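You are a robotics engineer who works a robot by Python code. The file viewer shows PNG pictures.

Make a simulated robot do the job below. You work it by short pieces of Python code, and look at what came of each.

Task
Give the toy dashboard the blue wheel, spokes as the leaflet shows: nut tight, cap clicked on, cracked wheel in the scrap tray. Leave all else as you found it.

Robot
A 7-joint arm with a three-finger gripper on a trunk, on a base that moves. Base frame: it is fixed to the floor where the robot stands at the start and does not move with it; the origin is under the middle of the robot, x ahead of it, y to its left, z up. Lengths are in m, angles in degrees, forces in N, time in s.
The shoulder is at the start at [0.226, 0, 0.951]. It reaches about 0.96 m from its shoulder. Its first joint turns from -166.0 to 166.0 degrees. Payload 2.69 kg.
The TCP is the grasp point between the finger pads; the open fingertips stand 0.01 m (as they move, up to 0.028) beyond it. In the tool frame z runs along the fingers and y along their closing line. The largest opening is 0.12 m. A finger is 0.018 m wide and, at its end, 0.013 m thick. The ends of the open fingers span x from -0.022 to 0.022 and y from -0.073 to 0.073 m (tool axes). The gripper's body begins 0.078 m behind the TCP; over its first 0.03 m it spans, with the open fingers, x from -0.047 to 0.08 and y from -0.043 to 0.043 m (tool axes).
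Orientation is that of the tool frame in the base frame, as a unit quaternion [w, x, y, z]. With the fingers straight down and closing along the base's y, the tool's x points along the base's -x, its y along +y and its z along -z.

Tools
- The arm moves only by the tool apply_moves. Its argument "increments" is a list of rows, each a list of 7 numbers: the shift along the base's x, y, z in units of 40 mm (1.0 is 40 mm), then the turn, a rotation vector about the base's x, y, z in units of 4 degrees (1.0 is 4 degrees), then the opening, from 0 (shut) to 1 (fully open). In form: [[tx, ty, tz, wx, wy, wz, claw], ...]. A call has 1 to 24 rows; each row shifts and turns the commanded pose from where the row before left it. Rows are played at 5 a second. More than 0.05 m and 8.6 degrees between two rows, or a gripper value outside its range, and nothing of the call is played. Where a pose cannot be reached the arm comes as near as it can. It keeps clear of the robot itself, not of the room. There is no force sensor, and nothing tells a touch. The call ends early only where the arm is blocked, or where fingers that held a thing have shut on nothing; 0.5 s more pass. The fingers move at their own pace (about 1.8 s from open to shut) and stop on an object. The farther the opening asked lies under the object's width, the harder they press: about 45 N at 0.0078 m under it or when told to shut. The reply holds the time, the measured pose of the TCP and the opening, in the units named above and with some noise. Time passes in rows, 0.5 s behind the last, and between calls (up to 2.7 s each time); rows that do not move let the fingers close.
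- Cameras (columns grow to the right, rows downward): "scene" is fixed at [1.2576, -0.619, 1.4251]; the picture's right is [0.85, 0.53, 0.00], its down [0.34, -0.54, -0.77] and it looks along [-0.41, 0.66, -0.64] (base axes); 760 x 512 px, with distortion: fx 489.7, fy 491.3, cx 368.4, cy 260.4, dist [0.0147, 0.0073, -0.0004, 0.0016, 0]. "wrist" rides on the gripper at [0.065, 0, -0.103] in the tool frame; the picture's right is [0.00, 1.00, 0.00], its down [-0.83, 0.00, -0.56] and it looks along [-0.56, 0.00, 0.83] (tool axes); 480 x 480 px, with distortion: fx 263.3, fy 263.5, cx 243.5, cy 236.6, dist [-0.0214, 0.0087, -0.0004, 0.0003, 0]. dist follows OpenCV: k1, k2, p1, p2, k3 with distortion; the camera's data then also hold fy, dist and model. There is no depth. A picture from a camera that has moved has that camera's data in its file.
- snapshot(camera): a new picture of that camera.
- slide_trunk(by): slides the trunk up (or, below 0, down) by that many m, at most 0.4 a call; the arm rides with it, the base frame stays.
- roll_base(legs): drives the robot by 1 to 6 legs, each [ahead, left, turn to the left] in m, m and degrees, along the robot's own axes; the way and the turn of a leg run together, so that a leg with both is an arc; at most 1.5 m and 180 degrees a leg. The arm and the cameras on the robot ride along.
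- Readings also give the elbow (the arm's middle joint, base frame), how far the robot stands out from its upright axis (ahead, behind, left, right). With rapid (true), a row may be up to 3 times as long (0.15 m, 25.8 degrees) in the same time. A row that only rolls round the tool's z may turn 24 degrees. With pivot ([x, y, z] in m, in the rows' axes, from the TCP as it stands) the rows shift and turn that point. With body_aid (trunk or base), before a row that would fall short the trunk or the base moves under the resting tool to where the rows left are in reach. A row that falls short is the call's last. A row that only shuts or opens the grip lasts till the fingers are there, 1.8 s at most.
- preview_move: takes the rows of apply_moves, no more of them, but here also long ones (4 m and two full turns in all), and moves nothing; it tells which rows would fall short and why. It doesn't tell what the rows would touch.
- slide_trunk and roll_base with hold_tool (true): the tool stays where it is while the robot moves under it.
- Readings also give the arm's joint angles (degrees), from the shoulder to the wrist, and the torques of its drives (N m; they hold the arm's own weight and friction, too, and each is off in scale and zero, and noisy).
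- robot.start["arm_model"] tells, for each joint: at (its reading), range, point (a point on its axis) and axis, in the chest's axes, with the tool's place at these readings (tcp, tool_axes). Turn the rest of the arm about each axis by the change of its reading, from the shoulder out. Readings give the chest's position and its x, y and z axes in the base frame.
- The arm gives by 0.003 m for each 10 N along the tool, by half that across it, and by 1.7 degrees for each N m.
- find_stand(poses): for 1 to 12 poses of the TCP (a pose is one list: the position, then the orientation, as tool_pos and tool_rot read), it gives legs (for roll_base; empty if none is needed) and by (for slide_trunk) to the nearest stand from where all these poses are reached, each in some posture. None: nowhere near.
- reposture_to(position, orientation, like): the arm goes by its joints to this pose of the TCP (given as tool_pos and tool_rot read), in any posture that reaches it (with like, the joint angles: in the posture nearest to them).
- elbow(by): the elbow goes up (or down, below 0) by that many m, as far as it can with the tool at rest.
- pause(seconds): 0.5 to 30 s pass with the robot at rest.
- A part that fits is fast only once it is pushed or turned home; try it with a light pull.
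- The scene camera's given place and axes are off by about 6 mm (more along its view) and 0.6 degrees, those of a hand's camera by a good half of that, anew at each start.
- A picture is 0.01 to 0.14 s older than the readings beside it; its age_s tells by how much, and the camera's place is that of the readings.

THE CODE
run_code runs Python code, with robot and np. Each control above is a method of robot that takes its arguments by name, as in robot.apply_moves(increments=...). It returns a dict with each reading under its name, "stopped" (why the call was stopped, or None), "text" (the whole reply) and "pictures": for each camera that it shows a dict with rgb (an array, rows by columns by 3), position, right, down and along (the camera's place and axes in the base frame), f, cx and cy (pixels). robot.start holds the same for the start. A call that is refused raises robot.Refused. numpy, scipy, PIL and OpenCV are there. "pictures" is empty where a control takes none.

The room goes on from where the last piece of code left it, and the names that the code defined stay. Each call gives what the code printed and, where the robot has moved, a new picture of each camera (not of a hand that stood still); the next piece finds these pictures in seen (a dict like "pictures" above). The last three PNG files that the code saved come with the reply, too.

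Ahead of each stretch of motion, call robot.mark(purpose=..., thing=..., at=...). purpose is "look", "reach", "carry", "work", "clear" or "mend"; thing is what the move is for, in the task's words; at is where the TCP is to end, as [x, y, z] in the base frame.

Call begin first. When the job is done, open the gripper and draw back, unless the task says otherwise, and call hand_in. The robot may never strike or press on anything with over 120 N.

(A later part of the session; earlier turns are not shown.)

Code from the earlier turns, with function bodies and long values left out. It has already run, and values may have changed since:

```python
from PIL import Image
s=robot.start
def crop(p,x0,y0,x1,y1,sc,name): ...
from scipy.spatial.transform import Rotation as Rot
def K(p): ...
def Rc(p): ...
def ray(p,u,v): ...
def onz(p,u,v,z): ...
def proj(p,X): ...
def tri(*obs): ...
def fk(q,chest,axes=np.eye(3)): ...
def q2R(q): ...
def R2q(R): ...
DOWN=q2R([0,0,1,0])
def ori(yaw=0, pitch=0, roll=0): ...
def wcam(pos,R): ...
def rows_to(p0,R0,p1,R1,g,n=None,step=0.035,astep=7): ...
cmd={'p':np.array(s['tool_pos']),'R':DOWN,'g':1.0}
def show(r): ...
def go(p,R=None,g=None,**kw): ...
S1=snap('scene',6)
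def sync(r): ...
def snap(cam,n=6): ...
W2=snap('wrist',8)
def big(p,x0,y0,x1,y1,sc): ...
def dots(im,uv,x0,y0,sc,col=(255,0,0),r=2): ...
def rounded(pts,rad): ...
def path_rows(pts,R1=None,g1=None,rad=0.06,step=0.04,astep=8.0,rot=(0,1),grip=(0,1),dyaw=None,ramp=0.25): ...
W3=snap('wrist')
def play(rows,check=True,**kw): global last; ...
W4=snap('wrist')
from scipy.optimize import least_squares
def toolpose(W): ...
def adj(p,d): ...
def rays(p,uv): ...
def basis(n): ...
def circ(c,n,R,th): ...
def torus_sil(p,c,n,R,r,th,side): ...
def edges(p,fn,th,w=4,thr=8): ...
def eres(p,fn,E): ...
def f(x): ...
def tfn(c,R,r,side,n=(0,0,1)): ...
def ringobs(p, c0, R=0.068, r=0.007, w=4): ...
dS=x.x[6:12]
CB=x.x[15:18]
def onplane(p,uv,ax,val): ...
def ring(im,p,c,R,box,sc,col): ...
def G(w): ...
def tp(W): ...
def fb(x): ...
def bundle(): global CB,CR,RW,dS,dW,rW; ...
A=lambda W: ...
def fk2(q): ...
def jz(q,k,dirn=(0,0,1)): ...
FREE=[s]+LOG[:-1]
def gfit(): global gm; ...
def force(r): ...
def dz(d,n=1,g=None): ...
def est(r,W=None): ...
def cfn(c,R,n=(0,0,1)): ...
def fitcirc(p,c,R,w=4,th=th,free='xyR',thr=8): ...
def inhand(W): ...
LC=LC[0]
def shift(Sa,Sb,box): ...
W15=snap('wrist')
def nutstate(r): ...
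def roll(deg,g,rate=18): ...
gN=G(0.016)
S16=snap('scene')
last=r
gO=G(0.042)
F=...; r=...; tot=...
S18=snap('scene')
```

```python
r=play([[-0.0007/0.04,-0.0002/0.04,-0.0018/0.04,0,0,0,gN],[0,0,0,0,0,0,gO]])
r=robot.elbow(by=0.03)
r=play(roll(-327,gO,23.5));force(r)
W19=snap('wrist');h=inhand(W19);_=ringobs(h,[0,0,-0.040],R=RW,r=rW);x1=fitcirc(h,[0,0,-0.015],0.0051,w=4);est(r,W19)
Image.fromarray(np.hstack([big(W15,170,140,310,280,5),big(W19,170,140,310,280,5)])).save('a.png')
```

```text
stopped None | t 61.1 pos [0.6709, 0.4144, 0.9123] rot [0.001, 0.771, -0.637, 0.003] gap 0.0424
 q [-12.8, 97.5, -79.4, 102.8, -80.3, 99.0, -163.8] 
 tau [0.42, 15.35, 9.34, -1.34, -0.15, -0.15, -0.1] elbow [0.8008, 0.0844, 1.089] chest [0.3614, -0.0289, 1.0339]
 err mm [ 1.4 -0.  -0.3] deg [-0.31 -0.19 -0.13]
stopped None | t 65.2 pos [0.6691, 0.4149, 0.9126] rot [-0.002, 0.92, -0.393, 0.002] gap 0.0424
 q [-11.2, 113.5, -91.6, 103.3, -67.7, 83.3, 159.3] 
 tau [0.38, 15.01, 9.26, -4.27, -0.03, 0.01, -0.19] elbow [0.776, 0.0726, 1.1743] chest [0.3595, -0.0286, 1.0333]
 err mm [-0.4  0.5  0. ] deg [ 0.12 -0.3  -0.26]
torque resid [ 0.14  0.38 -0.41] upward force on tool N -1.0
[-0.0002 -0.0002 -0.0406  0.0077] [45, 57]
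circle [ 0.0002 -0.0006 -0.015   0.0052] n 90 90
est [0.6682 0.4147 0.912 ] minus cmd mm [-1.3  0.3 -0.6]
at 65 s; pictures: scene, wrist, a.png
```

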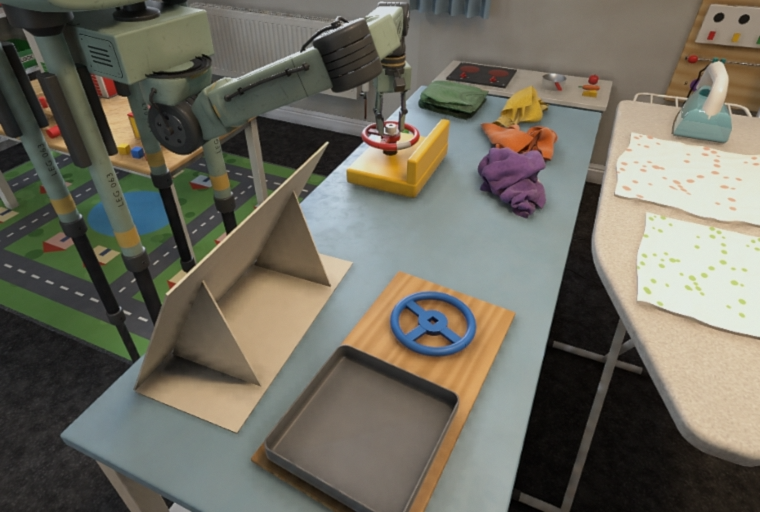

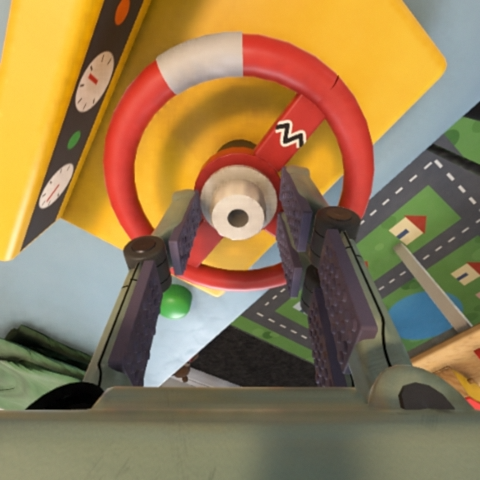

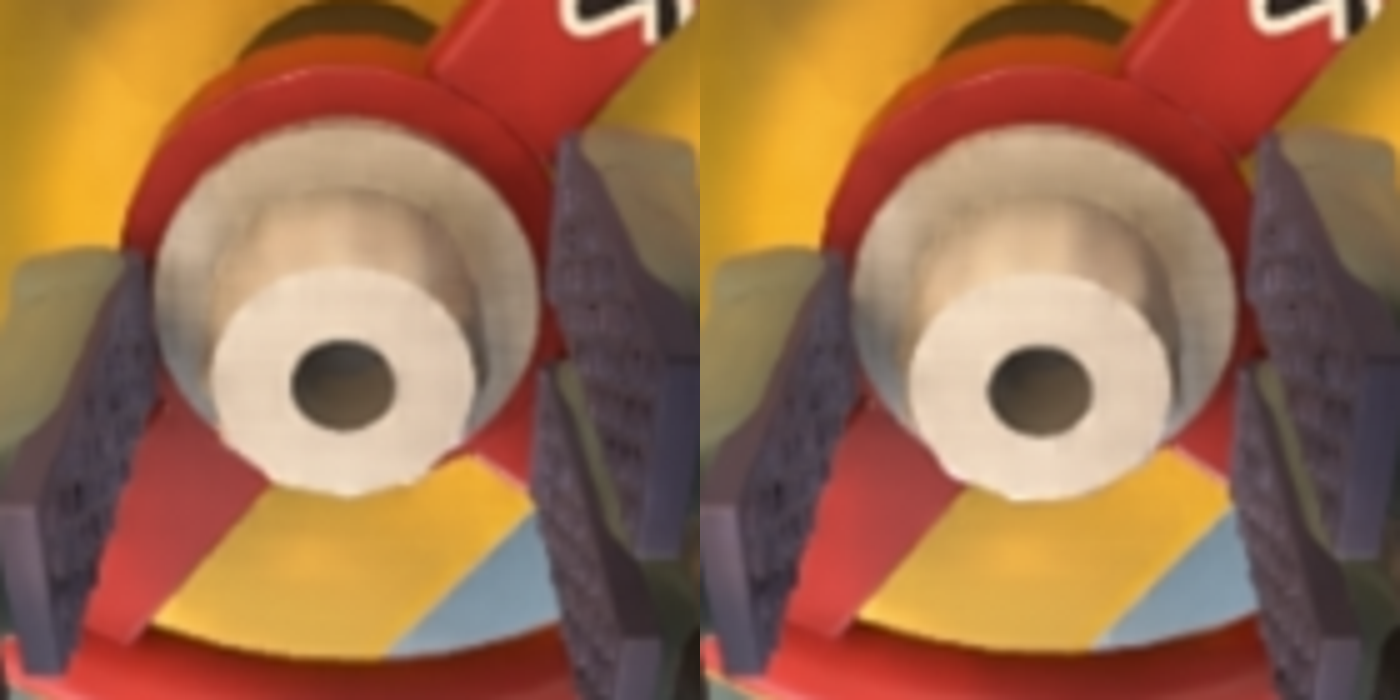

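```python
r=play([[0,0,0,0,0,0,gN]]+[[0,0,0.0010/0.04,0,0,5/4,gN]]*2+roll(98,gN));tot=108
F=nutstate(r)
while F<-1.7 and tot<320 and r['elbow'][2]>1.083:
    r=play([[0,0,0.0004/0.04,0,0,6/4,gN]]+roll(103,gN));tot+=109;F=nutstate(r)
print(tot,cmd['p'])
S18=snap('scene');print(shift(S1,S18,(300,236,364,300)),shift(S1,S18,(380,160,444,200)))
```

```text
stopped None | t 68.4 pos [0.6685, 0.4148, 0.9133] rot [-0.004, 0.857, 0.515, -0.003] gap 0.0284
 q [-11.5, 102.3, -83.0, 103.2, -76.1, 93.4, 54.0] 
 tau [1.93, 16.72, 10.83, -3.65, -0.92, 0.22, -0.16] elbow [0.7959, 0.0748, 1.1143] chest [0.3603, -0.0302, 1.035]
 err mm [-1.   0.4 -1.3] deg [0.22 0.53 0.01]
torque resid [ 1.12  1.39 -1.19] upward force on tool N -4.0
[-0.0001  0.0009 -0.0413  0.0078] [62, 63]
elbow [0.7959, 0.0748, 1.1143] 0.09808249182298068
stopped None | t 70.4 pos [0.6689, 0.4135, 0.913] rot [-0.002, 0.079, 0.997, -0.002] gap 0.0284
 q [-12.4, 98.3, -79.7, 102.9, -79.2, 98.2, -54.0] 
 tau [0.33, 17.48, 10.53, -2.67, -0.43, 0.13, -0.18] elbow [0.7985, 0.0832, 1.094] chest [0.3599, -0.03, 1.0343]
 err mm [-0.6 -0.9 -2. ] deg [-0.21  0.25 -0.06]
torque resid [ 1.6   1.06 -0.74] upward force on tool N -3.9
[-0.      0.0009 -0.0417  0.0077] [67, 52]
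elbow [0.7985, 0.0832, 1.094] 0.09134633543202447
stopped None | t 72.3 pos [0.6686, 0.4155, 0.9139] rot [-0.001, 0.765, -0.643, 0.004] gap 0.0284
 q [-13.2, 96.1, -78.1, 103.0, -81.6, 100.5, -162.2] 
 tau [-0.34, 16.82, 10.76, -1.89, -0.08, -0.12, -0.18] elbow [0.8012, 0.0853, 1.0796] chest [0.3606, -0.0277, 1.0358]
 err mm [-0.9  1.1 -1.5] deg [-0.21 -0.43 -0.1 ]
torque resid [ 0.81  1.3  -0.25] upward force on tool N -3.1
[-0.      0.0009 -0.0421  0.0078] [55, 55]
elbow [0.8012, 0.0853, 1.0796] 0.08676796701470312
326 [0.6695 0.4144 0.9154]
[0.02 0.02] [-0.96 -0.16]
at 72 s; pictures: scene, wrist
```

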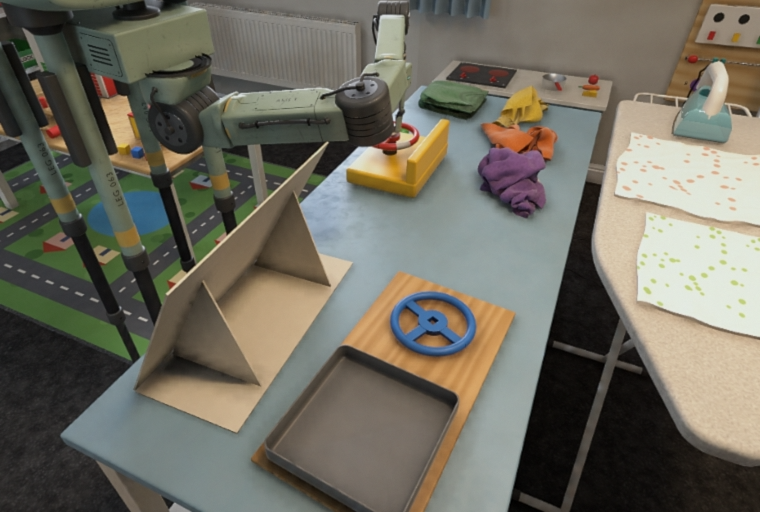

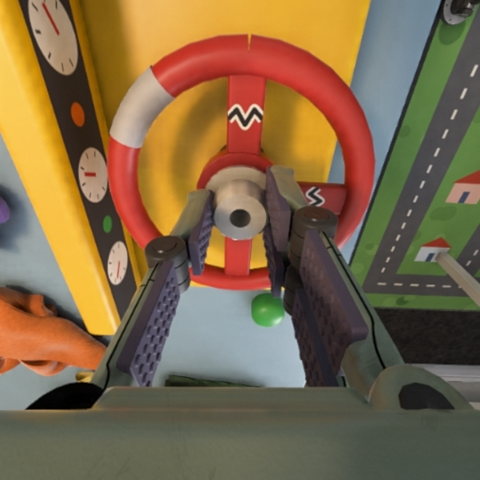

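```python
def rewind_and_stroke():
    global r,tot,F
    r=play([[-0.0003/0.04,0,-0.0014/0.04,0,0,0,gN],[0,0,0,0,0,0,gO]])
    if r['elbow'][2]<1.105: r=robot.elbow(by=1.135-r['elbow'][2])
    r=play(roll(-326,gO,23.5))
    W=snap('wrist',3);h=inhand(W);x1=fitcirc(h,[0,0,-0.015],0.0051,w=4)
    assert np.linalg.norm(x1[:2])<0.002
    r=play([[0,0,0,0,0,0,gN]]+[[0,0,0.0009/0.04,0,0,5/4,gN]]*2+roll(98,gN));tot=108
    F=nutstate(r)
    while F<-1.5 and tot<320 and r['elbow'][2]>1.083:
        r=play([[0,0,0.0004/0.04,0,0,6/4,gN]]+roll(103,gN));tot+=109;F=nutstate(r)
    print(tot,cmd['p'])
    S=snap('scene');print(shift(S1,S,(300,236,364,300)),shift(S1,S,(380,160,444,200)))
def nutstate(r):
    F=force(r);W=snap('wrist',3);h=inhand(W);_=ringobs(h,[0,0,0.8735-cmd['p'][2]],R=RW,r=rW);print('elbow',r['elbow'],np.linalg.norm(LC-r['elbow']));return F
rewind_and_stroke()
```

```text
stopped None | t 73.1 pos [0.6686, 0.4155, 0.9139] rot [-0.002, 0.765, -0.643, 0.004] gap 0.0421
 q [-13.2, 96.1, -78.1, 103.0, -81.6, 100.5, -162.3] 
 tau [0.16, 15.95, 9.26, -1.53, -0.04, -0.03, -0.08] elbow [0.8012, 0.0853, 1.0796] chest [0.3605, -0.0278, 1.0358]
 err mm [-0.6  1.1 -0.1] deg [-0.12 -0.5  -0.1 ]
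stopped None | t 77.3 pos [0.6686, 0.4141, 0.9138] rot [-0.001, 0.919, -0.393, 0.003] gap 0.0421
 q [-11.1, 111.4, -89.7, 103.3, -69.4, 85.5, 160.1] 
 tau [0.03, 15.25, 9.53, -3.57, 0.04, -0.01, -0.12] elbow [0.7822, 0.0692, 1.164] chest [0.3613, -0.029, 1.0329]
 err mm [-0.6 -0.3 -0.2] deg [-0.03 -0.36 -0.31]
circle [ 0.0013 -0.0001 -0.015   0.0052] n 90 90
stopped None | t 80.3 pos [0.6678, 0.414, 0.9144] rot [-0.004, 0.857, 0.515, -0.001] gap 0.0282
 q [-11.7, 101.3, -81.8, 103.3, -77.0, 94.8, 54.4] 
 tau [2.06, 17.73, 10.24, -4.1, -1.19, 0.67, -0.13] elbow [0.8009, 0.0795, 1.109] chest [0.3612, -0.0288, 1.0333]
 err mm [-1.4 -0.4 -1.4] deg [0.33 0.33 0.01]
torque resid [ 2.1   0.79 -1.76] upward force on tool N -4.4
[ 0.0003  0.0009 -0.0428  0.0078] [60, 65]
elbow [0.8009, 0.0795, 1.109] 0.09890167026400294
stopped None | t 82.4 pos [0.6673, 0.4132, 0.9149] rot [-0.003, 0.076, 0.997, -0.004] gap 0.0282
 q [-12.7, 97.7, -79.0, 102.8, -79.5, 99.0, -54.1] 
 tau [1.59, 16.97, 11.02, -2.93, -1.04, -0.26, -0.19] elbow [0.8014, 0.0798, 1.0907] chest [0.3613, -0.0293, 1.0335]
 err mm [-1.9 -1.2 -1.3] deg [-0.43  0.38  0.28]
torque resid [ 1.05  1.56 -1.07] upward force on tool N -4.1
[ 0.0003  0.0009 -0.0432  0.0077] [68, 51]
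elbow [0.8014, 0.0798, 1.0907] 0.08801470080667825
stopped None | t 84.9 pos [0.6682, 0.4153, 0.9173] rot [0.002, 0.765, -0.644, 0.002] gap 0.0282
 q [-12.8, 98.1, -79.2, 102.7, -79.5, 98.9, -162.6] 
 tau [-0.68, 16.04, 9.42, -1.39, 0.03, -0.23, -0.1] elbow [0.7987, 0.0819, 1.0927] chest [0.3614, -0.0293, 1.0339]
 err mm [-1.   0.9  0.7] deg [-0.32 -0.03 -0.18]
torque resid [ 0.12 -0.04  0.52] upward force on tool N 0.0
[-0.0001  0.0002 -0.0454  0.0077] [54, 48]
elbow [0.7987, 0.0819, 1.0927] 0.08970531076499587
326 [0.6692 0.4144 0.9166]
[0.05 0.05] [-1.04 -0.18]
at 85 s; pictures: scene, wrist
```

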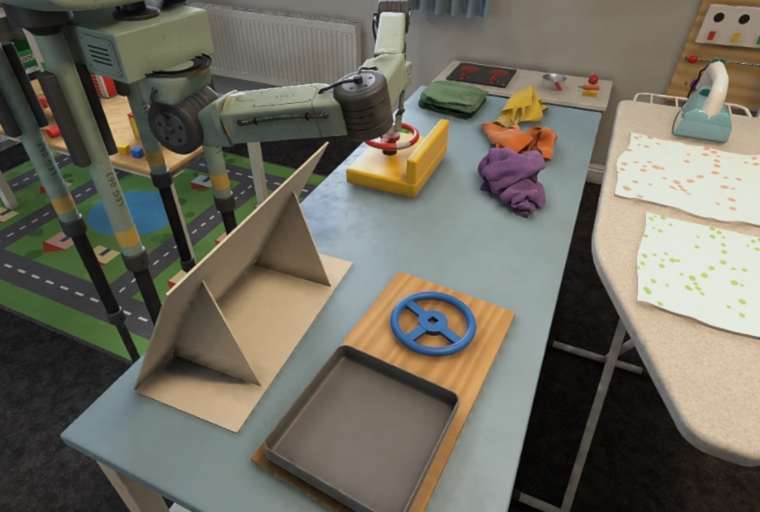

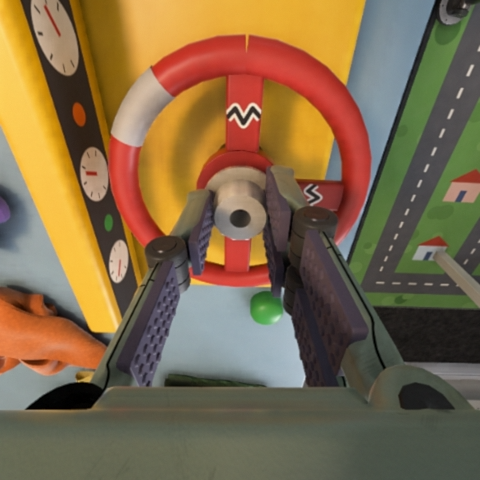

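```python
WN=snap('wrist');FREE.append(last);gfit()
NUT=np.array([0.68,0.61,0.8115])
robot.mark(purpose='carry',thing='nut',at=NUT.tolist())
x0,y0=cmd['p'][:2]
rows=[[0,0,d/0.04,0,0,0,gN] for d in(0.003,0.006,0.009)]
p_keep=cmd['p'].copy();cmd['p']=cmd['p']+[0,0,0.018]
rows+=path_rows([[x0,y0,0.975],[NUT[0],NUT[1],0.965],NUT],dyaw=-95,rad=[0.03,0.07],step=0.035,rot=(0.04,0.9),ramp=0.35,astep=8.4);cmd['p']=p_keep
print(len(rows));r=play(rows);F=force(r)
for i in range(3):
    if F>1.5:break
    r=dz(-0.002);F=force(r)
W20=snap('wrist');est(r,W20);print(cmd['p'])
S20=snap('scene');crop(S20,355,105,435,170,12,'b.png')
```

```text
21
stopped None | t 89.4 pos [0.6788, 0.6103, 0.8115] rot [-0.002, -0.042, 0.999, -0.003] gap 0.0282
 q [-44.9, 93.5, -94.7, 52.3, -84.2, 88.7, -87.7] 
 tau [0.42, 23.33, 7.3, -0.99, -0.08, -0.19, -0.1] elbow [0.6904, 0.2514, 1.0503] chest [0.3613, -0.0293, 1.0339]
 err mm [-1.2  0.3  0. ] deg [-0.35  0.21 -0.19]
torque resid [ 0.02 -0.12  0.34] upward force on tool N 0.1
stopped None | t 89.9 pos [0.6786, 0.6106, 0.8115] rot [-0.002, -0.042, 0.999, -0.002] gap 0.0282
 q [-44.9, 93.4, -94.7, 52.3, -84.2, 88.7, -87.7] 
 tau [-0.15, 20.74, 6.03, -0.31, 0.17, 0.12, -0.09] elbow [0.6904, 0.2514, 1.0503] chest [0.3612, -0.0295, 1.034]
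 err mm [-1.4  0.6  2. ] deg [-0.24  0.22 -0.19]
torque resid [-2.57 -1.39  1.01] upward force on tool N 4.4
est [0.6791 0.6105 0.8112] minus cmd mm [-0.9  0.5  1.7]
[0.68   0.61   0.8095]
at 90 s; pictures: scene, wrist, b.png
```

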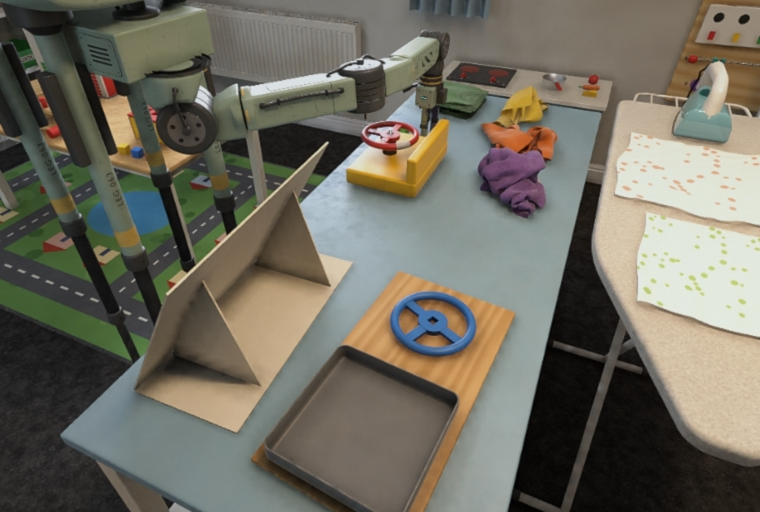

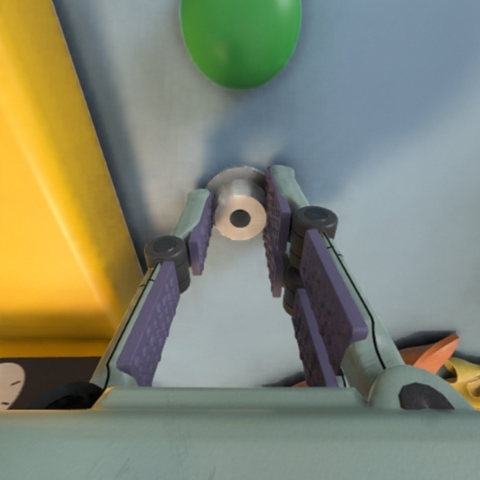

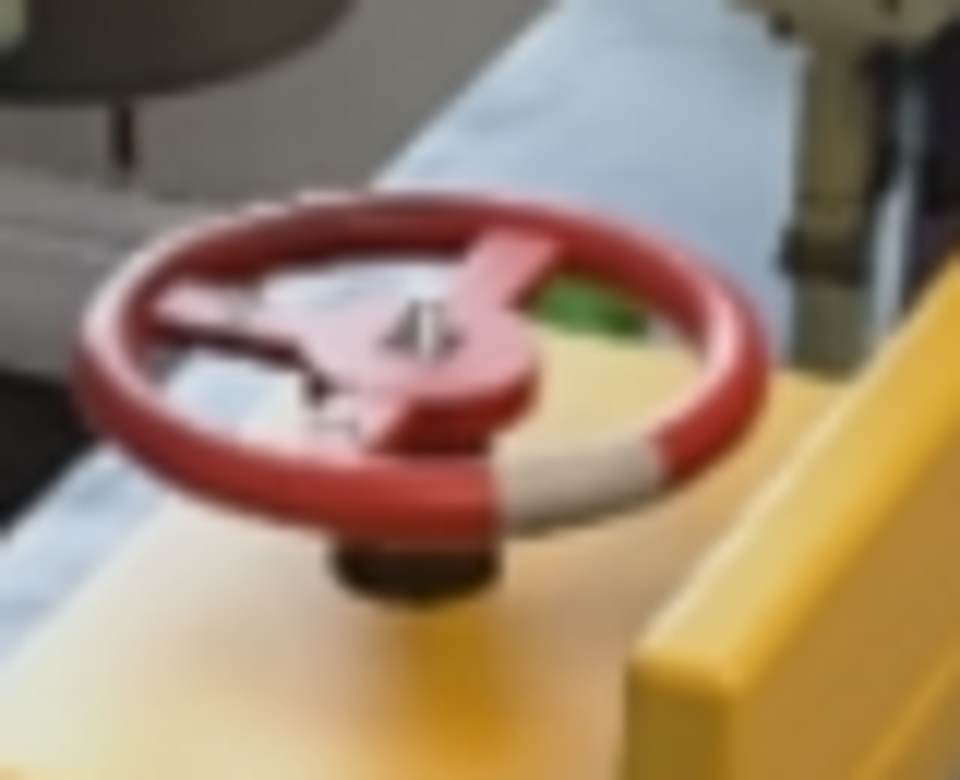

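```python
NUT=np.array([0.6793,0.6104,0.8112])
def lfn(c,ang,off):
    d=np.array([np.cos(ang),np.sin(ang),0]);n=np.array([-d[1],d[0],0])
    return lambda p,t: np.array(c)+t[:,None]*d+off*n
def spokefit(p,c,a0,which=(0,90,-90),w=3):
    t=np.linspace(0.03,0.055,14);x=np.array([np.radians(a0),0.008,0,0])
    for ww in(w,2):
        mk=lambda x:[lfn(np.array(c)+[x[2],x[3],0],x[0]+np.radians(k),sg*x[1]) for k in which for sg in(1,-1)]
        E=[edges(p,f,t,ww) for f in mk(x)]
        o=least_squares(lambda x:np.concatenate([eres(p,f,e) for f,e in zip(mk(x),E) if len(e[0])]+[x[2:]/0.001]),x,loss='cauchy',f_scale=0.4,x_scale=[.02,.001,.001,.001]);x=o.x
    print('spoke angle',round(np.degrees(x[0]),2),x[1:],(np.abs(o.fun)<0.6).sum());return np.degrees(x[0])
a3=spokefit(A(WN),[0.6688,0.4146,0.873],190,which=(90,-90))
def wheel_grasp(c,a3):
    d=np.array([np.cos(np.radians(a3)),np.sin(np.radians(a3)),0]);return np.array(c)+d*0.025+[0,0,0.011],a3+90-360
CR=np.array([0.6689,0.4144,0.8718])
pg,yg=wheel_grasp(CR,a3);print(pg,yg)
robot.mark(purpose='clear',thing='nut',at=[NUT[0],NUT[1],0.96])
r=play([[0,0,0.0015/0.04,0,0,0,gN],[0,0,0,0,0,0,G(0.05)]])
r=robot.elbow(by=0.09);print(r['elbow'],r['joint angles'])
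robot.mark(purpose='reach',thing='cracked wheel',at=pg.tolist())
r=play(path_rows([[NUT[0],NUT[1],0.97],pg+[0,0,0.075],pg+[0,0,0.04]],ori(yg),G(0.113),rad=[0.06,0.04],step=0.04,rot=(0.15,0.95),grip=(0.3,0.8),ramp=0.3,astep=8.4))
W21=snap('wrist');est(r,W21);force(r)
_=ringobs(A(W21),CR,R=RW,r=rW);h=inhand(W21);_=ringobs(h,[0,0.025,-0.051],R=RW,r=rW);spokefit(A(W21),CR+[0,0,0.001],a3)
crop(W21,200,110,360,270,7,'a.png')
```

```text
spoke angle 190.61 [0.0088 0.0009 0.    ] 17
[0.6443 0.4098 0.8828] -79.39100027489036
stopped None | t 90.8 pos [0.6786, 0.6097, 0.811] rot [-0.002, -0.042, 0.999, -0.002] gap 0.0501
 q [-44.8, 93.4, -94.7, 52.5, -84.2, 88.6, -87.6] 
 tau [-0.07, 22.75, 7.08, -1.35, -0.04, -0.12, -0.13] elbow [0.6904, 0.2514, 1.0503] chest [0.3613, -0.0293, 1.0338]
 err mm [-1.4 -0.3  0. ] deg [-0.24  0.22 -0.19]
[0.6458, 0.2651, 1.1389] [-53.1, 110.6, -136.0, 52.4, -43.1, 71.6, -96.1]
stopped None | t 96.1 pos [0.6406, 0.4102, 0.9248] rot [-0.004, 0.639, 0.769, -0.001] gap 0.1128
 q [-12.0, 108.1, -84.8, 105.8, -71.0, 89.6, 18.1] 
 tau [0.24, 14.69, 9.38, -3.31, -0.15, -0.1, -0.18] elbow [0.7897, 0.0756, 1.145] chest [0.3614, -0.0293, 1.0331]
 err mm [-3.7  0.4  2. ] deg [ 0.2   0.43 -0.06]
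est [0.6418 0.4095 0.924 ] minus cmd mm [-2.5 -0.3  1.2]
torque resid [ 0.01  0.26 -0.08] upward force on tool N -0.5
[0.6676 0.4134 0.8717 0.0077] [74, 62]
[ 0.0001  0.0269 -0.0522  0.0077] [73, 67]
spoke angle 188.92 [ 0.0088 -0.0005 -0.0001] 37
at 96 s; pictures: scene, wrist, a.png
```

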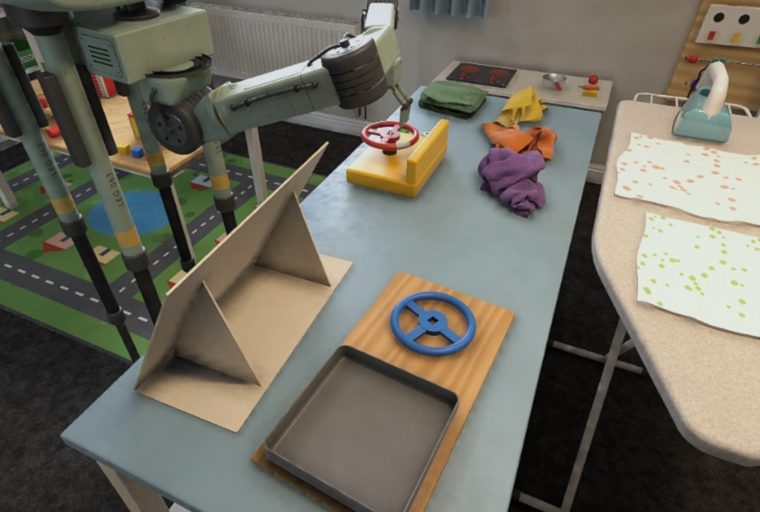

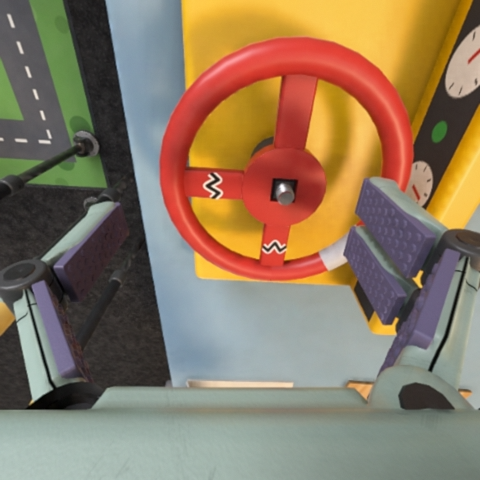

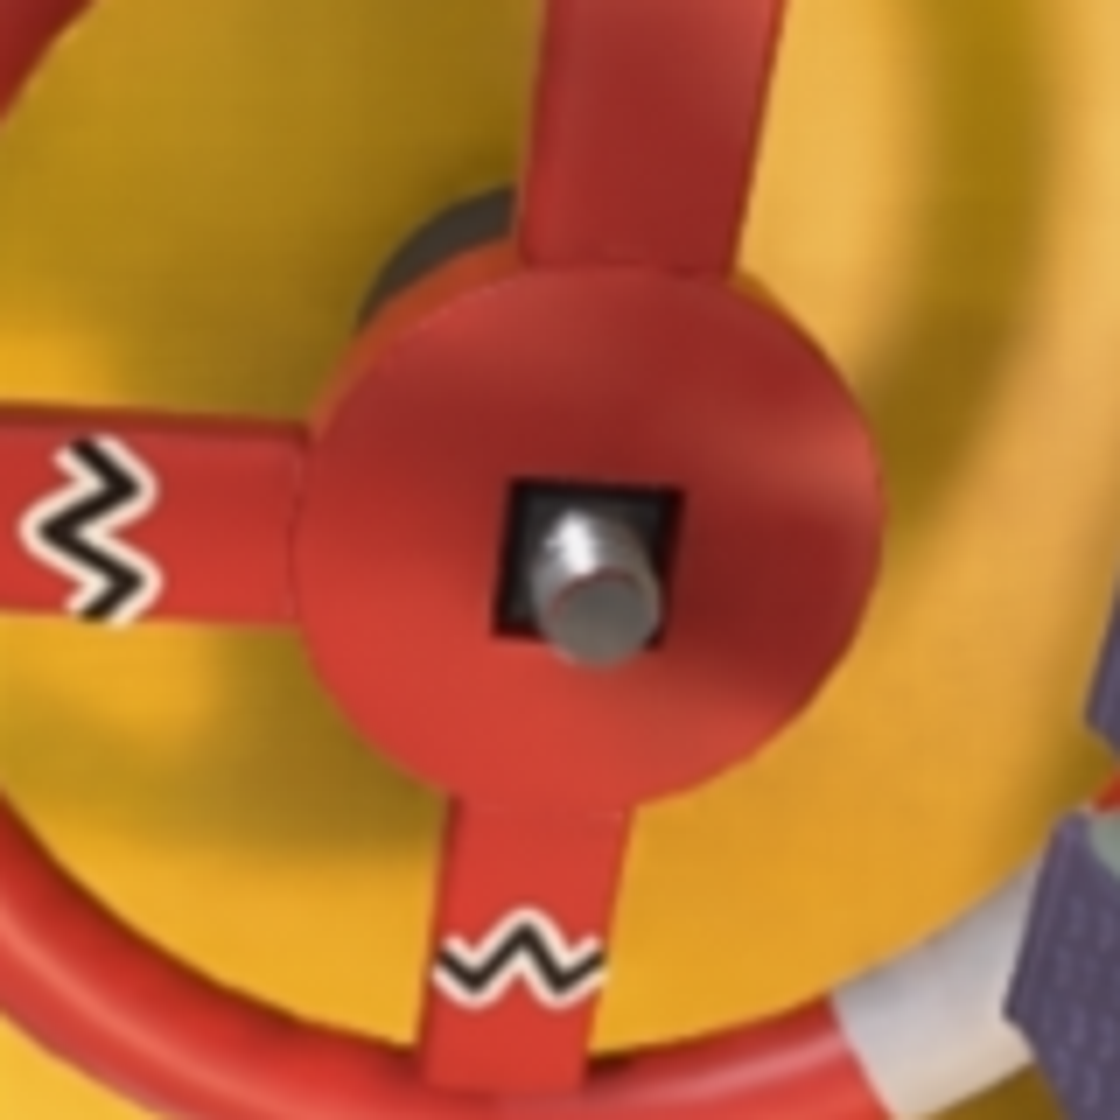

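```python
CR=np.array([0.6687,0.4142,0.8718]);a3=189.0
pg,yg=wheel_grasp(CR,a3)
r=play(path_rows([pg],ori(yg),step=0.015))
W22=snap('wrist');est(r,W22);force(r)
def ringfit(p,c0,w=4,tilt=False):
    x=np.r_[c0,0,0];n=5 if tilt else 3
    def fn(y,sd):
        z=x.copy();z[:n]=y;return tfn(z[:3],RW,rW,sd,(z[3],z[4],1))
    th=np.linspace(0,2*np.pi,120,endpoint=False)
    for ww in (w+2,w,2,2):
        E=[edges(p,fn(x[:n],sd),th,ww) for sd in(1,-1)]
        o=least_squares(lambda y:np.concatenate([eres(p,fn(y,sd),e) for sd,e in zip((1,-1),E)]),x[:n],loss='cauchy',f_scale=0.4,x_scale=[.001,.001,.001,.02,.02][:n]);x[:n]=o.x
    print('ring',x[:3],'tilt deg',np.degrees(x[3:]).round(2),(np.abs(o.fun)<0.7).sum());return x
_=ringfit(A(W22),CR);h=inhand(W22);xh=ringfit(h,[0,0.025,-0.011]);ringfit(h,xh[:3],tilt=True);spokefit(h,xh[:3]+[0,0,0.002],270)
crop(W22,220,140,380,300,7,'a.png')
```

```text
stopped None | t 97.4 pos [0.6405, 0.4096, 0.883] rot [-0.002, 0.651, 0.759, -0.001] gap 0.1128
 q [-12.6, 105.6, -88.8, 107.2, -74.4, 86.3, 20.8] 
 tau [0.57, 15.58, 9.4, -2.38, -0.15, -0.08, -0.11] elbow [0.7923, 0.0849, 1.1325] chest [0.3613, -0.0293, 1.0331]
 err mm [-3.5 -0.7  0.2] deg [ 0.06  0.25 -0.24]
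est [0.641  0.4108 0.8832] minus cmd mm [-3.   0.5  0.4]
torque resid [0.63 0.15 0.39] upward force on tool N -0.8
ring [0.667  0.4139 0.8726] tilt deg [0. 0.] 154
ring [ 0.0011  0.0273 -0.0116] tilt deg [0. 0.] 150
ring [ 0.0013  0.027  -0.0113] tilt deg [ 0.49 -0.72] 172
spoke angle 268.89 [ 0.0086 -0.0008 -0.0007] 42
at 97 s; pictures: scene, wrist, a.png
```

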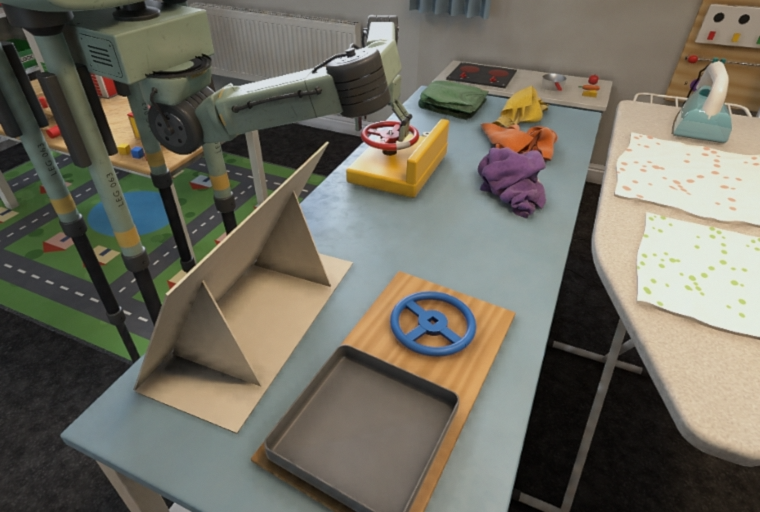

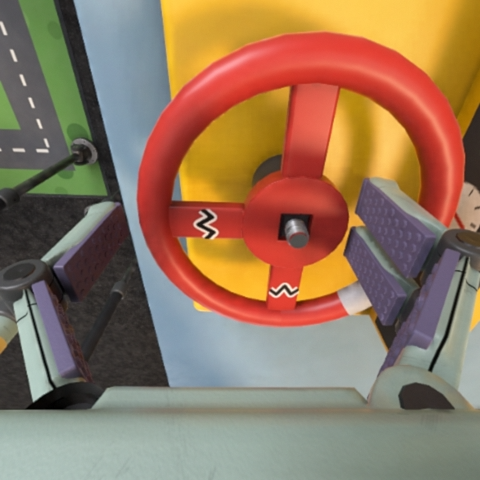

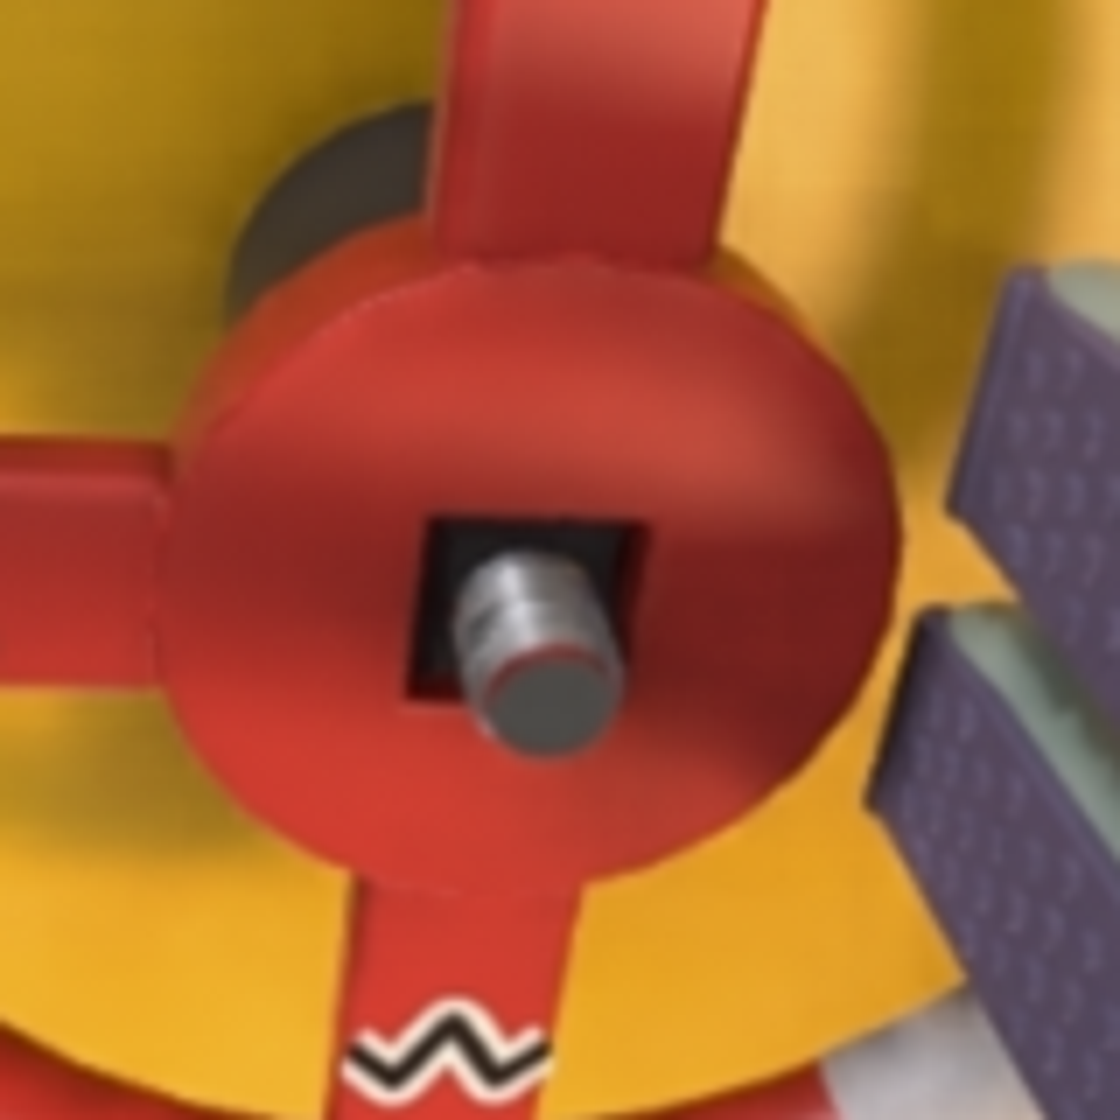

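```python
cmd['p']=np.array([0.6412,0.4105,0.8832])
gW=G(0.09)
r=play([[0.0019/0.04,-0.0007/0.04,-0.0005/0.04,0,0,-0.5/4,cmd['g']],[0,0,0,0,0,0,gW]]);force(r)
W23=snap('wrist');PRED=est(r,W23);RRED=cmd['R'];h=inhand(W23);xh=ringfit(h,[0,0.025,-0.011]);ringfit(h,xh[:3],tilt=True)
robot.mark(purpose='carry',thing='cracked wheel',at=[1.03,-0.29,0.81])
r=dz(0.004,2);F=force(r)
if F>-4:
    r=play(path_rows([cmd['p']+[0,0,0.05]],step=0.015));force(r)
W24=snap('wrist');est(r,W24);h=inhand(W24);xh=ringfit(h,[0,0.025,-0.011]);ringfit(h,xh[:3],tilt=True)
SS=adj(S1,dS)
print('tray rim corners',[onz(SS,*q,0.81) for q in [(342,343),(462,397),(261,448)]], onz(A(W3),89.5+565/4,-.5+1058/4,0.81))
print('tray floor',tri((A(W3),89.5+497/4,-.5+812/4),(SS,346,357)))
```

```text
stopped None | t 98.5 pos [0.6423, 0.4111, 0.8828] rot [-0.003, 0.654, 0.756, -0.003] gap 0.1015
 q [-12.3, 105.6, -88.9, 107.2, -74.5, 86.2, 21.0] 
 tau [-0.15, 15.12, 9.04, -2.49, -0.04, -0.13, -0.13] elbow [0.792, 0.0819, 1.1318] chest [0.3614, -0.0293, 1.0331]
 err mm [-0.8  1.3  0.1] deg [-0.04  0.49 -0.22]
torque resid [ 0.16 -0.21  0.28] upward force on tool N 0.3
est [0.6433 0.4106 0.8825] minus cmd mm [ 0.2  0.8 -0.2]
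ring [-0.0002  0.0253 -0.0109] tilt deg [0. 0.] 136
ring [ 0.0001  0.0249 -0.0106] tilt deg [ 0.53 -0.91] 174
stopped None | t 99.2 pos [0.6426, 0.4113, 0.8848] rot [-0.003, 0.654, 0.756, -0.003] gap 0.1012
 q [-12.3, 105.7, -88.7, 107.1, -74.2, 86.4, 21.0] 
 tau [-0.05, 15.35, 9.75, -3.26, -0.07, 0.01, -0.14] elbow [0.7903, 0.0802, 1.1328] chest [0.3614, -0.0293, 1.0331]
 err mm [-0.5  1.5 -1.9] deg [-0.04  0.49 -0.22]
torque resid [ 0.4   0.5  -0.47] upward force on tool N -1.5
stopped None | t 100.7 pos [0.6452, 0.4091, 0.9371] rot [-0.003, 0.654, 0.756, -0.003] gap 0.1012
 q [-11.9, 109.2, -84.1, 104.7, -69.6, 90.4, 19.5] 
 tau [-0.73, 14.71, 9.24, -3.7, -0.18, -0.13, -0.11] elbow [0.7852, 0.0771, 1.1542] chest [0.3614, -0.0293, 1.0331]
 err mm [ 2.1 -0.7  0.4] deg [-0.04  0.49 -0.22]
torque resid [ 0.05  0.17 -0.3 ] upward force on tool N -0.5
est [0.6453 0.4095 0.9359] minus cmd mm [ 2.2 -0.3 -0.8]
ring [-0.0002  0.0252 -0.0109] tilt deg [0. 0.] 143
ring [-0.      0.0249 -0.0108] tilt deg [ 0.33 -0.76] 167
tray rim corners [array([ 0.9273, -0.191 ,  0.81  ]), array([ 1.1376, -0.1836,  0.81  ]), array([ 0.9388, -0.4024,  0.81  ])] [ 1.1472 -0.398   0.81  ]
tray floor (array([ 0.9446, -0.2089,  0.8036]), [0.0021, 0.0021])
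at 101 s; pictures: scene, wrist
```

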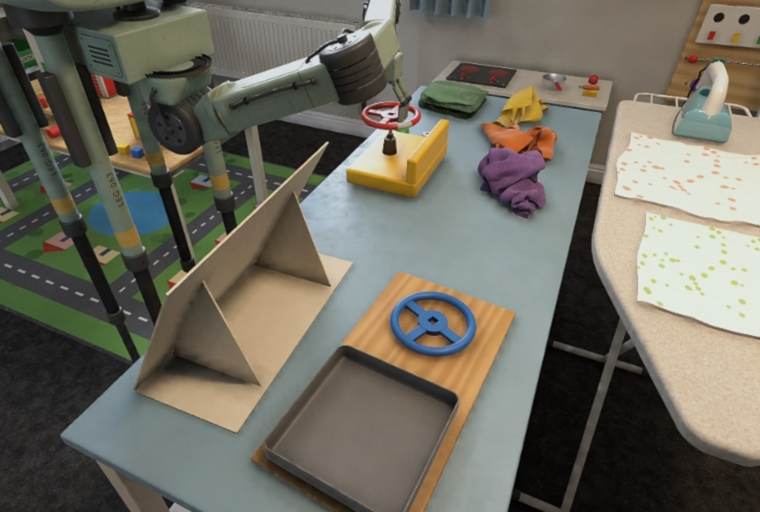

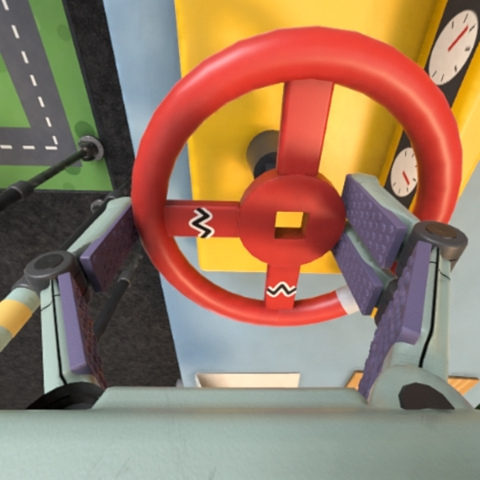

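```python
CH=np.array(last['chest position']);CAX=np.array(last['chest axes']).T
LC2=tri((A(W3),114.5,325.5),(A(W2),37.5,226),(SS,167,294));print(LC2);LC2=LC2[0]
LB1=np.array([0.622,-0.005,0.782]);LB2=np.array([0.688,-0.42,0.782])
EDGE=np.vstack([np.linspace(LC,LC2,60),np.linspace(LC,LB1,40)])
def jac(q):
    pts,ax=fk2(q);pts=pts@CAX.T;ax=ax@CAX.T
    return np.vstack([np.cross(ax,pts[7]-pts[:7]).T,ax.T])
def simrows(q,rows,Wt=np.ones(7)):
    q=np.array(q,float);pts,M=fk(q,CH,CAX.T);p=pts[-1];R=Rot.from_matrix(M);out=[]
    for row in rows:
        for k in range(2):
            p=p+np.array(row[:3])*0.02;R=Rot.from_rotvec(np.radians(np.array(row[3:6])*2))*R
            for it in range(3):
                pts,M=fk(q,CH,CAX.T);e=np.r_[p-pts[-1],(R*Rot.from_matrix(M).inv()).as_rotvec()]
                q=q+np.degrees(Wt*(np.linalg.pinv(jac(q)*Wt)@e))
        out.append(q.copy())
    return np.array(out)
def segd(a,b,P):
    t=np.clip((P-a)@(b-a)/((b-a)@(b-a)),0,1);return np.linalg.norm(a+t[:,None]*(b-a)-P,axis=1).min()
def clear(q):
    pts,M=fk(q,CH,CAX.T);return min(segd(pts[1],pts[3],EDGE),segd(pts[3],pts[5],EDGE),segd(pts[5],pts[7],EDGE))-0.05,pts[3]
print(simrows([-12.0,122.7,-99.9,103.5,-59.3,74.1,53.4],roll(110,0))[-1],'real -11.7 102.6 -83.6 102.9 -76.2 93.4 -49.1')
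print(simrows([-11.8,101.6,-82.6,103.3,-77.3,94.4,-166.6],roll(-120,0))[-1],'real 108.6')
print(simrows(s['joint angles'],rows_to(s['tool_pos'],DOWN,[0.52,-0.07,1.07],ori(-20,28),1))[-1],'real 85.0, 111.4, -32.9, 128.2, -63.1, 108.6, -103.4')
PT,yt=wheel_grasp([1.038,-0.293,0.80],228);print(PT,yt)
rowsT=path_rows([[0.98,0.30,1.0],[PT[0],PT[1]+0.02,1.0],[PT[0],PT[1],0.81]],ori(yt),rad=[0.2,0.08],step=0.045,rot=(0,0.8))
def swivel(q,dq):
    q=np.array(q,float);p0,M0=fk(q,CH,CAX.T)
    for i in range(abs(dq)):
        n=np.linalg.svd(jac(q))[2][-1];n*=np.sign(-n[2])*np.sign(dq);q=q+n*2
        for it in range(2):
            pts,M=fk(q,CH,CAX.T);q=q+np.degrees(np.linalg.pinv(jac(q))@np.r_[p0[-1]-pts[-1],Rot.from_matrix(M0@M.T).as_rotvec()])
    return q
for dq in(0,12):
    q0=swivel(last['joint angles'],dq);print('start',q0.round(0))
    for q in simrows(q0,rowsT)[::3]: c,e=clear(q);print(q.round(0),round(c,3),e,fk(q,CH,CAX.T)[0][-1])
```

```text
(array([ 0.8356, -0.3989,  1.0418]), [0.0009, 0.0014, 0.0011])
[-11.2698 109.0903 -88.7663 102.9265 -70.7089  87.0744 -51.039 ] real -11.7 102.6 -83.6 102.9 -76.2 93.4 -49.1
[-11.3861 111.9319 -90.8003 102.8375 -68.5582  84.7874 -49.9073] real 108.6
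[ 50.9676  93.9383 -21.7255 127.8742 -70.7308 143.5526 -85.4927] real 85.0, 111.4, -32.9, 128.2, -63.1, 108.6, -103.4
[ 1.0213 -0.3116  0.811 ] -42
start [-12. 109. -84. 105. -70.  90.  20.]
[-11. 109. -84. 104. -70.  91.  18.] 0.055 [0.7874 0.0704 1.1544] [0.6539 0.4068 0.9369]
[ -5. 108. -82. 101. -70.  93.   7.] 0.043 [0.7972 0.0369 1.1506] [0.713  0.3875 0.9481]
[  2. 107. -81.  92. -72.  98. -14.] 0.037 [ 0.8048 -0.0047  1.1444] [0.8201 0.3515 0.9682]
[  9. 106. -80.  82. -74. 102. -38.] 0.036 [ 0.8061 -0.0504  1.1409] [0.9263 0.2797 0.9876]
[ 22. 106. -78.  80. -76. 104. -57.] 0.039 [ 0.7944 -0.1248  1.137 ] [0.9857 0.1653 0.9975]
[ 37. 104. -75.  85. -77. 106. -74.] 0.046 [ 0.7596 -0.2106  1.1281] [1.0004 0.0356 0.9986]
[ 49. 102. -73.  82. -80. 108. -94.] 0.055 [ 0.7169 -0.2705  1.1186] [ 1.0095 -0.0949  0.9986]
[  56.  101.  -74.   72.  -84.  109. -118.] 0.062 [ 0.6867 -0.3002  1.1145] [ 1.0186 -0.2253  0.9979]
[  60.   95.  -79.   68.  -90.  103. -129.] 0.011 [ 0.6718 -0.3209  1.0712] [ 1.0232 -0.3007  0.9133]
[  61.   89.  -83.   70.  -94.   97. -129.] -0.044 [ 0.6653 -0.3279  1.0301] [ 1.0232 -0.3091  0.8331]
start [-12. 122. -94. 105. -59.  78.  14.]
[-11. 122. -94. 104. -59.  79.  12.] 0.111 [0.755  0.0628 1.2234] [0.6539 0.4068 0.9369]
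[ -5. 121. -93. 101. -59.  82.   1.] 0.101 [0.7666 0.0312 1.2177] [0.713  0.3875 0.9481]
[  3. 119. -92.  92. -61.  87. -19.] 0.088 [ 0.7796 -0.0075  1.2039] [0.8201 0.3515 0.9682]
[ 10. 116. -91.  82. -63.  93. -41.] 0.08 [ 0.7858 -0.0511  1.1918] [0.9263 0.2797 0.9876]
[ 23. 115. -89.  80. -65.  95. -60.] 0.085 [ 0.775  -0.1235  1.1868] [0.9857 0.1653 0.9975]
[ 39. 114. -86.  85. -66.  97. -77.] 0.098 [ 0.7395 -0.2071  1.181 ] [1.0004 0.0356 0.9986]
[ 51. 112. -84.  82. -69.  99. -97.] 0.096 [ 0.6991 -0.2656  1.169 ] [ 1.0095 -0.0949  0.9986]
[  57.  109.  -85.   72.  -73.  101. -120.] 0.092 [ 0.6738 -0.2952  1.1555] [ 1.0186 -0.2253  0.9979]
[  61.  102.  -89.   68.  -79.   95. -129.] 0.034 [ 0.6653 -0.3179  1.11  ] [ 1.0232 -0.3007  0.9133]
[  62.   96.  -93.   70.  -83.   89. -129.] -0.022 [ 0.6632 -0.3269  1.0707] [ 1.0232 -0.3091  0.8331]
at 101 s; pictures: none, as the robot has not moved
```

```python
qT=simrows(swivel(last['joint angles'],12),rowsT)[-1]
for dq in range(0,100,10):
    q=swivel(qT,dq);c,e=clear(q);print(dq,q.round(0),round(c,3),e)
PB,yb=wheel_grasp(CB,253);print(PB,yb)
qB=simrows(swivel(qT,50),rows_to([PT[0],PT[1],0.81],ori(yt),PB,ori(yb),1))
for q in qB: c,e=clear(q);print(q.round(0),round(c,3),e)
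for dq in range(-50,50,10):
    q=swivel(qB[-1],dq);c,e=clear(q);print(dq,q.round(0),round(c,3),e)
```

```text
0 [  62.   94.  -95.   70.  -84.   87. -130.] -0.04 [ 0.6634 -0.3281  1.0584]
10 [  60.  102. -106.   70.  -73.   80. -131.] -0.016 [ 0.6673 -0.3188  1.1005]
20 [  57.  110. -118.   70.  -61.   73. -134.] 0.005 [ 0.6752 -0.3016  1.1376]
30 [  53.  116. -130.   70.  -49.   67. -139.] 0.023 [ 0.6861 -0.2787  1.1677]
40 [  47.  120. -142.   70.  -37.   62. -144.] 0.037 [ 0.6987 -0.2526  1.19  ]
50 [  41.  123. -155.   70.  -25.   59. -150.] 0.048 [ 0.7121 -0.2251  1.2051]
60 [  34.  125. -167.   70.  -13.   57. -157.] 0.057 [ 0.7259 -0.1972  1.2138]
70 [  27.  126. -180.   70.   -1.   56. -164.] 0.063 [ 0.7399 -0.1692  1.2167]
80 [  20.  126. -192.   70.   11.   57. -171.] 0.068 [ 0.7539 -0.1413  1.2141]
90 [  13.  124. -204.   70.   23.   58. -178.] 0.07 [ 0.7679 -0.1136  1.2057]
[ 1.0195 -0.0785  0.805 ] -17
[  39.  125. -154.   75.  -26.   57. -150.] 0.055 [ 0.7128 -0.214   1.2161]
[  38.  127. -153.   79.  -26.   55. -150.] 0.06 [ 0.7143 -0.2026  1.225 ]
[  36.  128. -153.   82.  -27.   53. -149.] 0.066 [ 0.7165 -0.1908  1.2322]
[  33.  129. -152.   84.  -28.   52. -149.] 0.071 [ 0.7195 -0.1786  1.2377]
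[  31.  130. -151.   86.  -29.   51. -148.] 0.075 [ 0.7232 -0.1662  1.2418]
[  29.  131. -150.   88.  -30.   51. -147.] 0.079 [ 0.7274 -0.1533  1.2445]
[  26.  131. -149.   89.  -30.   51. -147.] 0.083 [ 0.7321 -0.14    1.2459]
-50 [  49.   95.  -95.   89.  -85.   86. -123.] -0.035 [ 0.7222 -0.2779  1.0637]
-40 [  48.  105. -105.   89.  -75.   76. -125.] 0.002 [ 0.7228 -0.2646  1.1171]
-30 [  44.  114. -115.   89.  -64.   68. -129.] 0.033 [ 0.7244 -0.2404  1.1637]
-20 [  39.  121. -126.   89.  -53.   60. -134.] 0.056 [ 0.7267 -0.2091  1.2007]
-10 [  33.  127. -138.   89.  -42.   55. -140.] 0.072 [ 0.7294 -0.1747  1.2277]
0 [  26.  131. -149.   89.  -30.   51. -147.] 0.083 [ 0.7321 -0.14    1.2459]
10 [  18.  134. -161.   89.  -19.   48. -155.] 0.09 [ 0.7349 -0.1061  1.257 ]
20 [  10.  135. -173.   89.   -8.   46. -162.] 0.095 [ 0.7377 -0.073   1.2625]
30 [   2.  135. -185.   89.    4.   46. -170.] 0.098 [ 0.7405 -0.0403  1.263 ]
40 [  -6.  134. -196.   89.   15.   47. -178.] 0.099 [ 0.7434 -0.0074  1.2587]
at 101 s; pictures: none, as the robot has not moved
```

```python
def ik(p,R,q0,fix=None):
    def f(q):
        pts,M=fk(q,CH,CAX.T);o=np.r_[(np.array(p)-pts[-1])*1000,(R*Rot.from_matrix(M).inv()).as_rotvec()*300]
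        return np.r_[o,(q-q0)*0.001] if fix is None else np.r_[o,q[fix[0]]-fix[1]]
    return least_squares(f,np.array(q0,float)).x
for a in (228,138,48):
    P_,y_=wheel_grasp([1.038,-0.293,0.80],a);y_=(y_+180)%360-180
    if a==48:y_=-222
    q=ik([P_[0],P_[1],0.845],ori(y_),[47,120,-142,70,-37,62,-144-42-y_],(1,122.5));q2=simrows(q,[[0,0,-0.035/0.04/3,0,0,0,0]]*3)[-1]
    print(a,P_,q.round(1),clear(q),q2.round(1),clear(q2))
qH=ik([PT[0],PT[1],0.845],ori(yt),[47,120,-142,70,-37,62,-144],(1,122.5))
def jsim(qa,qb,n=13):
    qa=np.array(qa);pa=fk(qa,CH,CAX.T)[0][-1];pb=fk(qb,CH,CAX.T)[0][-1]
    for t in np.linspace(0,1,n):
        q=qa+(qb-qa)*t;pts,M=fk(q,CH,CAX.T);print(round(t,2),pts[-1],'tilt',round(np.degrees(np.arccos(min(1,-M[2,2]))),1),'clear',round(clear(q)[0],3),'off line',round(segd(pa,pb,pts[-1:]),3))
jsim(last['joint angles'],qH)
print('panel top',tri((SS,344.5+68,104.5+55),(A(W4),418,213)),'purple cloth',onz(SS,527,217,0.78),onz(SS,479,186,0.78))
```

```text
228 [ 1.0213 -0.3116  0.811 ] [  49.5  122.5 -138.3   70.5  -38.    65.5 -143.9] (np.float64(0.05694271294292176), array([ 0.6861, -0.2551,  1.2043])) [  49.   119.8 -139.7   71.   -39.4   62.4 -143.2] (np.float64(0.03476069617765744), array([ 0.6931, -0.2595,  1.1884]))
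138 [ 1.0194 -0.2763  0.811 ] [  51.1  122.5 -132.2   75.6  -43.4   65.5  -46.9] (np.float64(0.05763123005709034), array([ 0.6808, -0.2585,  1.2066])) [  50.5  119.7 -133.8   76.1  -45.1   62.3  -46. ] (np.float64(0.03539044109685442), array([ 0.6883, -0.2628,  1.1905]))
48 [ 1.0547 -0.2744  0.811 ] [  40.2  122.5 -146.    65.5  -31.1   65.6   35.8] (np.float64(0.06928592057353795), array([ 0.7185, -0.2197,  1.2018])) [  39.8  119.8 -147.1   66.   -32.2   62.4   36.4] (np.float64(0.049232480534966455), array([ 0.7255, -0.2233,  1.1861]))
0.0 [0.6451 0.4097 0.9353] tilt 0.4 clear 0.058 off line 0.0
0.08 [0.6995 0.3905 0.9181] tilt 3.1 clear 0.052 off line 0.041
0.17 [0.7538 0.3638 0.9021] tilt 5.4 clear 0.052 off line 0.079
0.25 [0.807  0.3292 0.8872] tilt 7.3 clear 0.056 off line 0.111
0.33 [0.858  0.2866 0.8737] tilt 8.6 clear 0.061 off line 0.137
0.42 [0.9055 0.2356 0.8618] tilt 9.4 clear 0.067 off line 0.156
0.5 [0.9482 0.1765 0.8517] tilt 9.7 clear 0.074 off line 0.167
0.58 [0.9845 0.1095 0.8437] tilt 9.4 clear 0.076 off line 0.168
0.67 [1.0131 0.0352 0.838 ] tilt 8.6 clear 0.074 off line 0.159
0.75 [ 1.0323 -0.0455  0.835 ] tilt 7.2 clear 0.071 off line 0.138
0.83 [ 1.0409 -0.1313  0.8349] tilt 5.3 clear 0.068 off line 0.104
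0.92 [ 1.0375 -0.2206  0.8382] tilt 2.9 clear 0.063 off line 0.058
1.0 [ 1.0213 -0.3116  0.845 ] tilt 0.0 clear 0.057 off line 0.0
panel top (array([0.7928, 0.3059, 0.8844]), [0.0026, 0.0026]) purple cloth [1.0608 0.3725 0.78  ] [0.9128 0.4456 0.78  ]
at 101 s; pictures: none, as the robot has not moved
```

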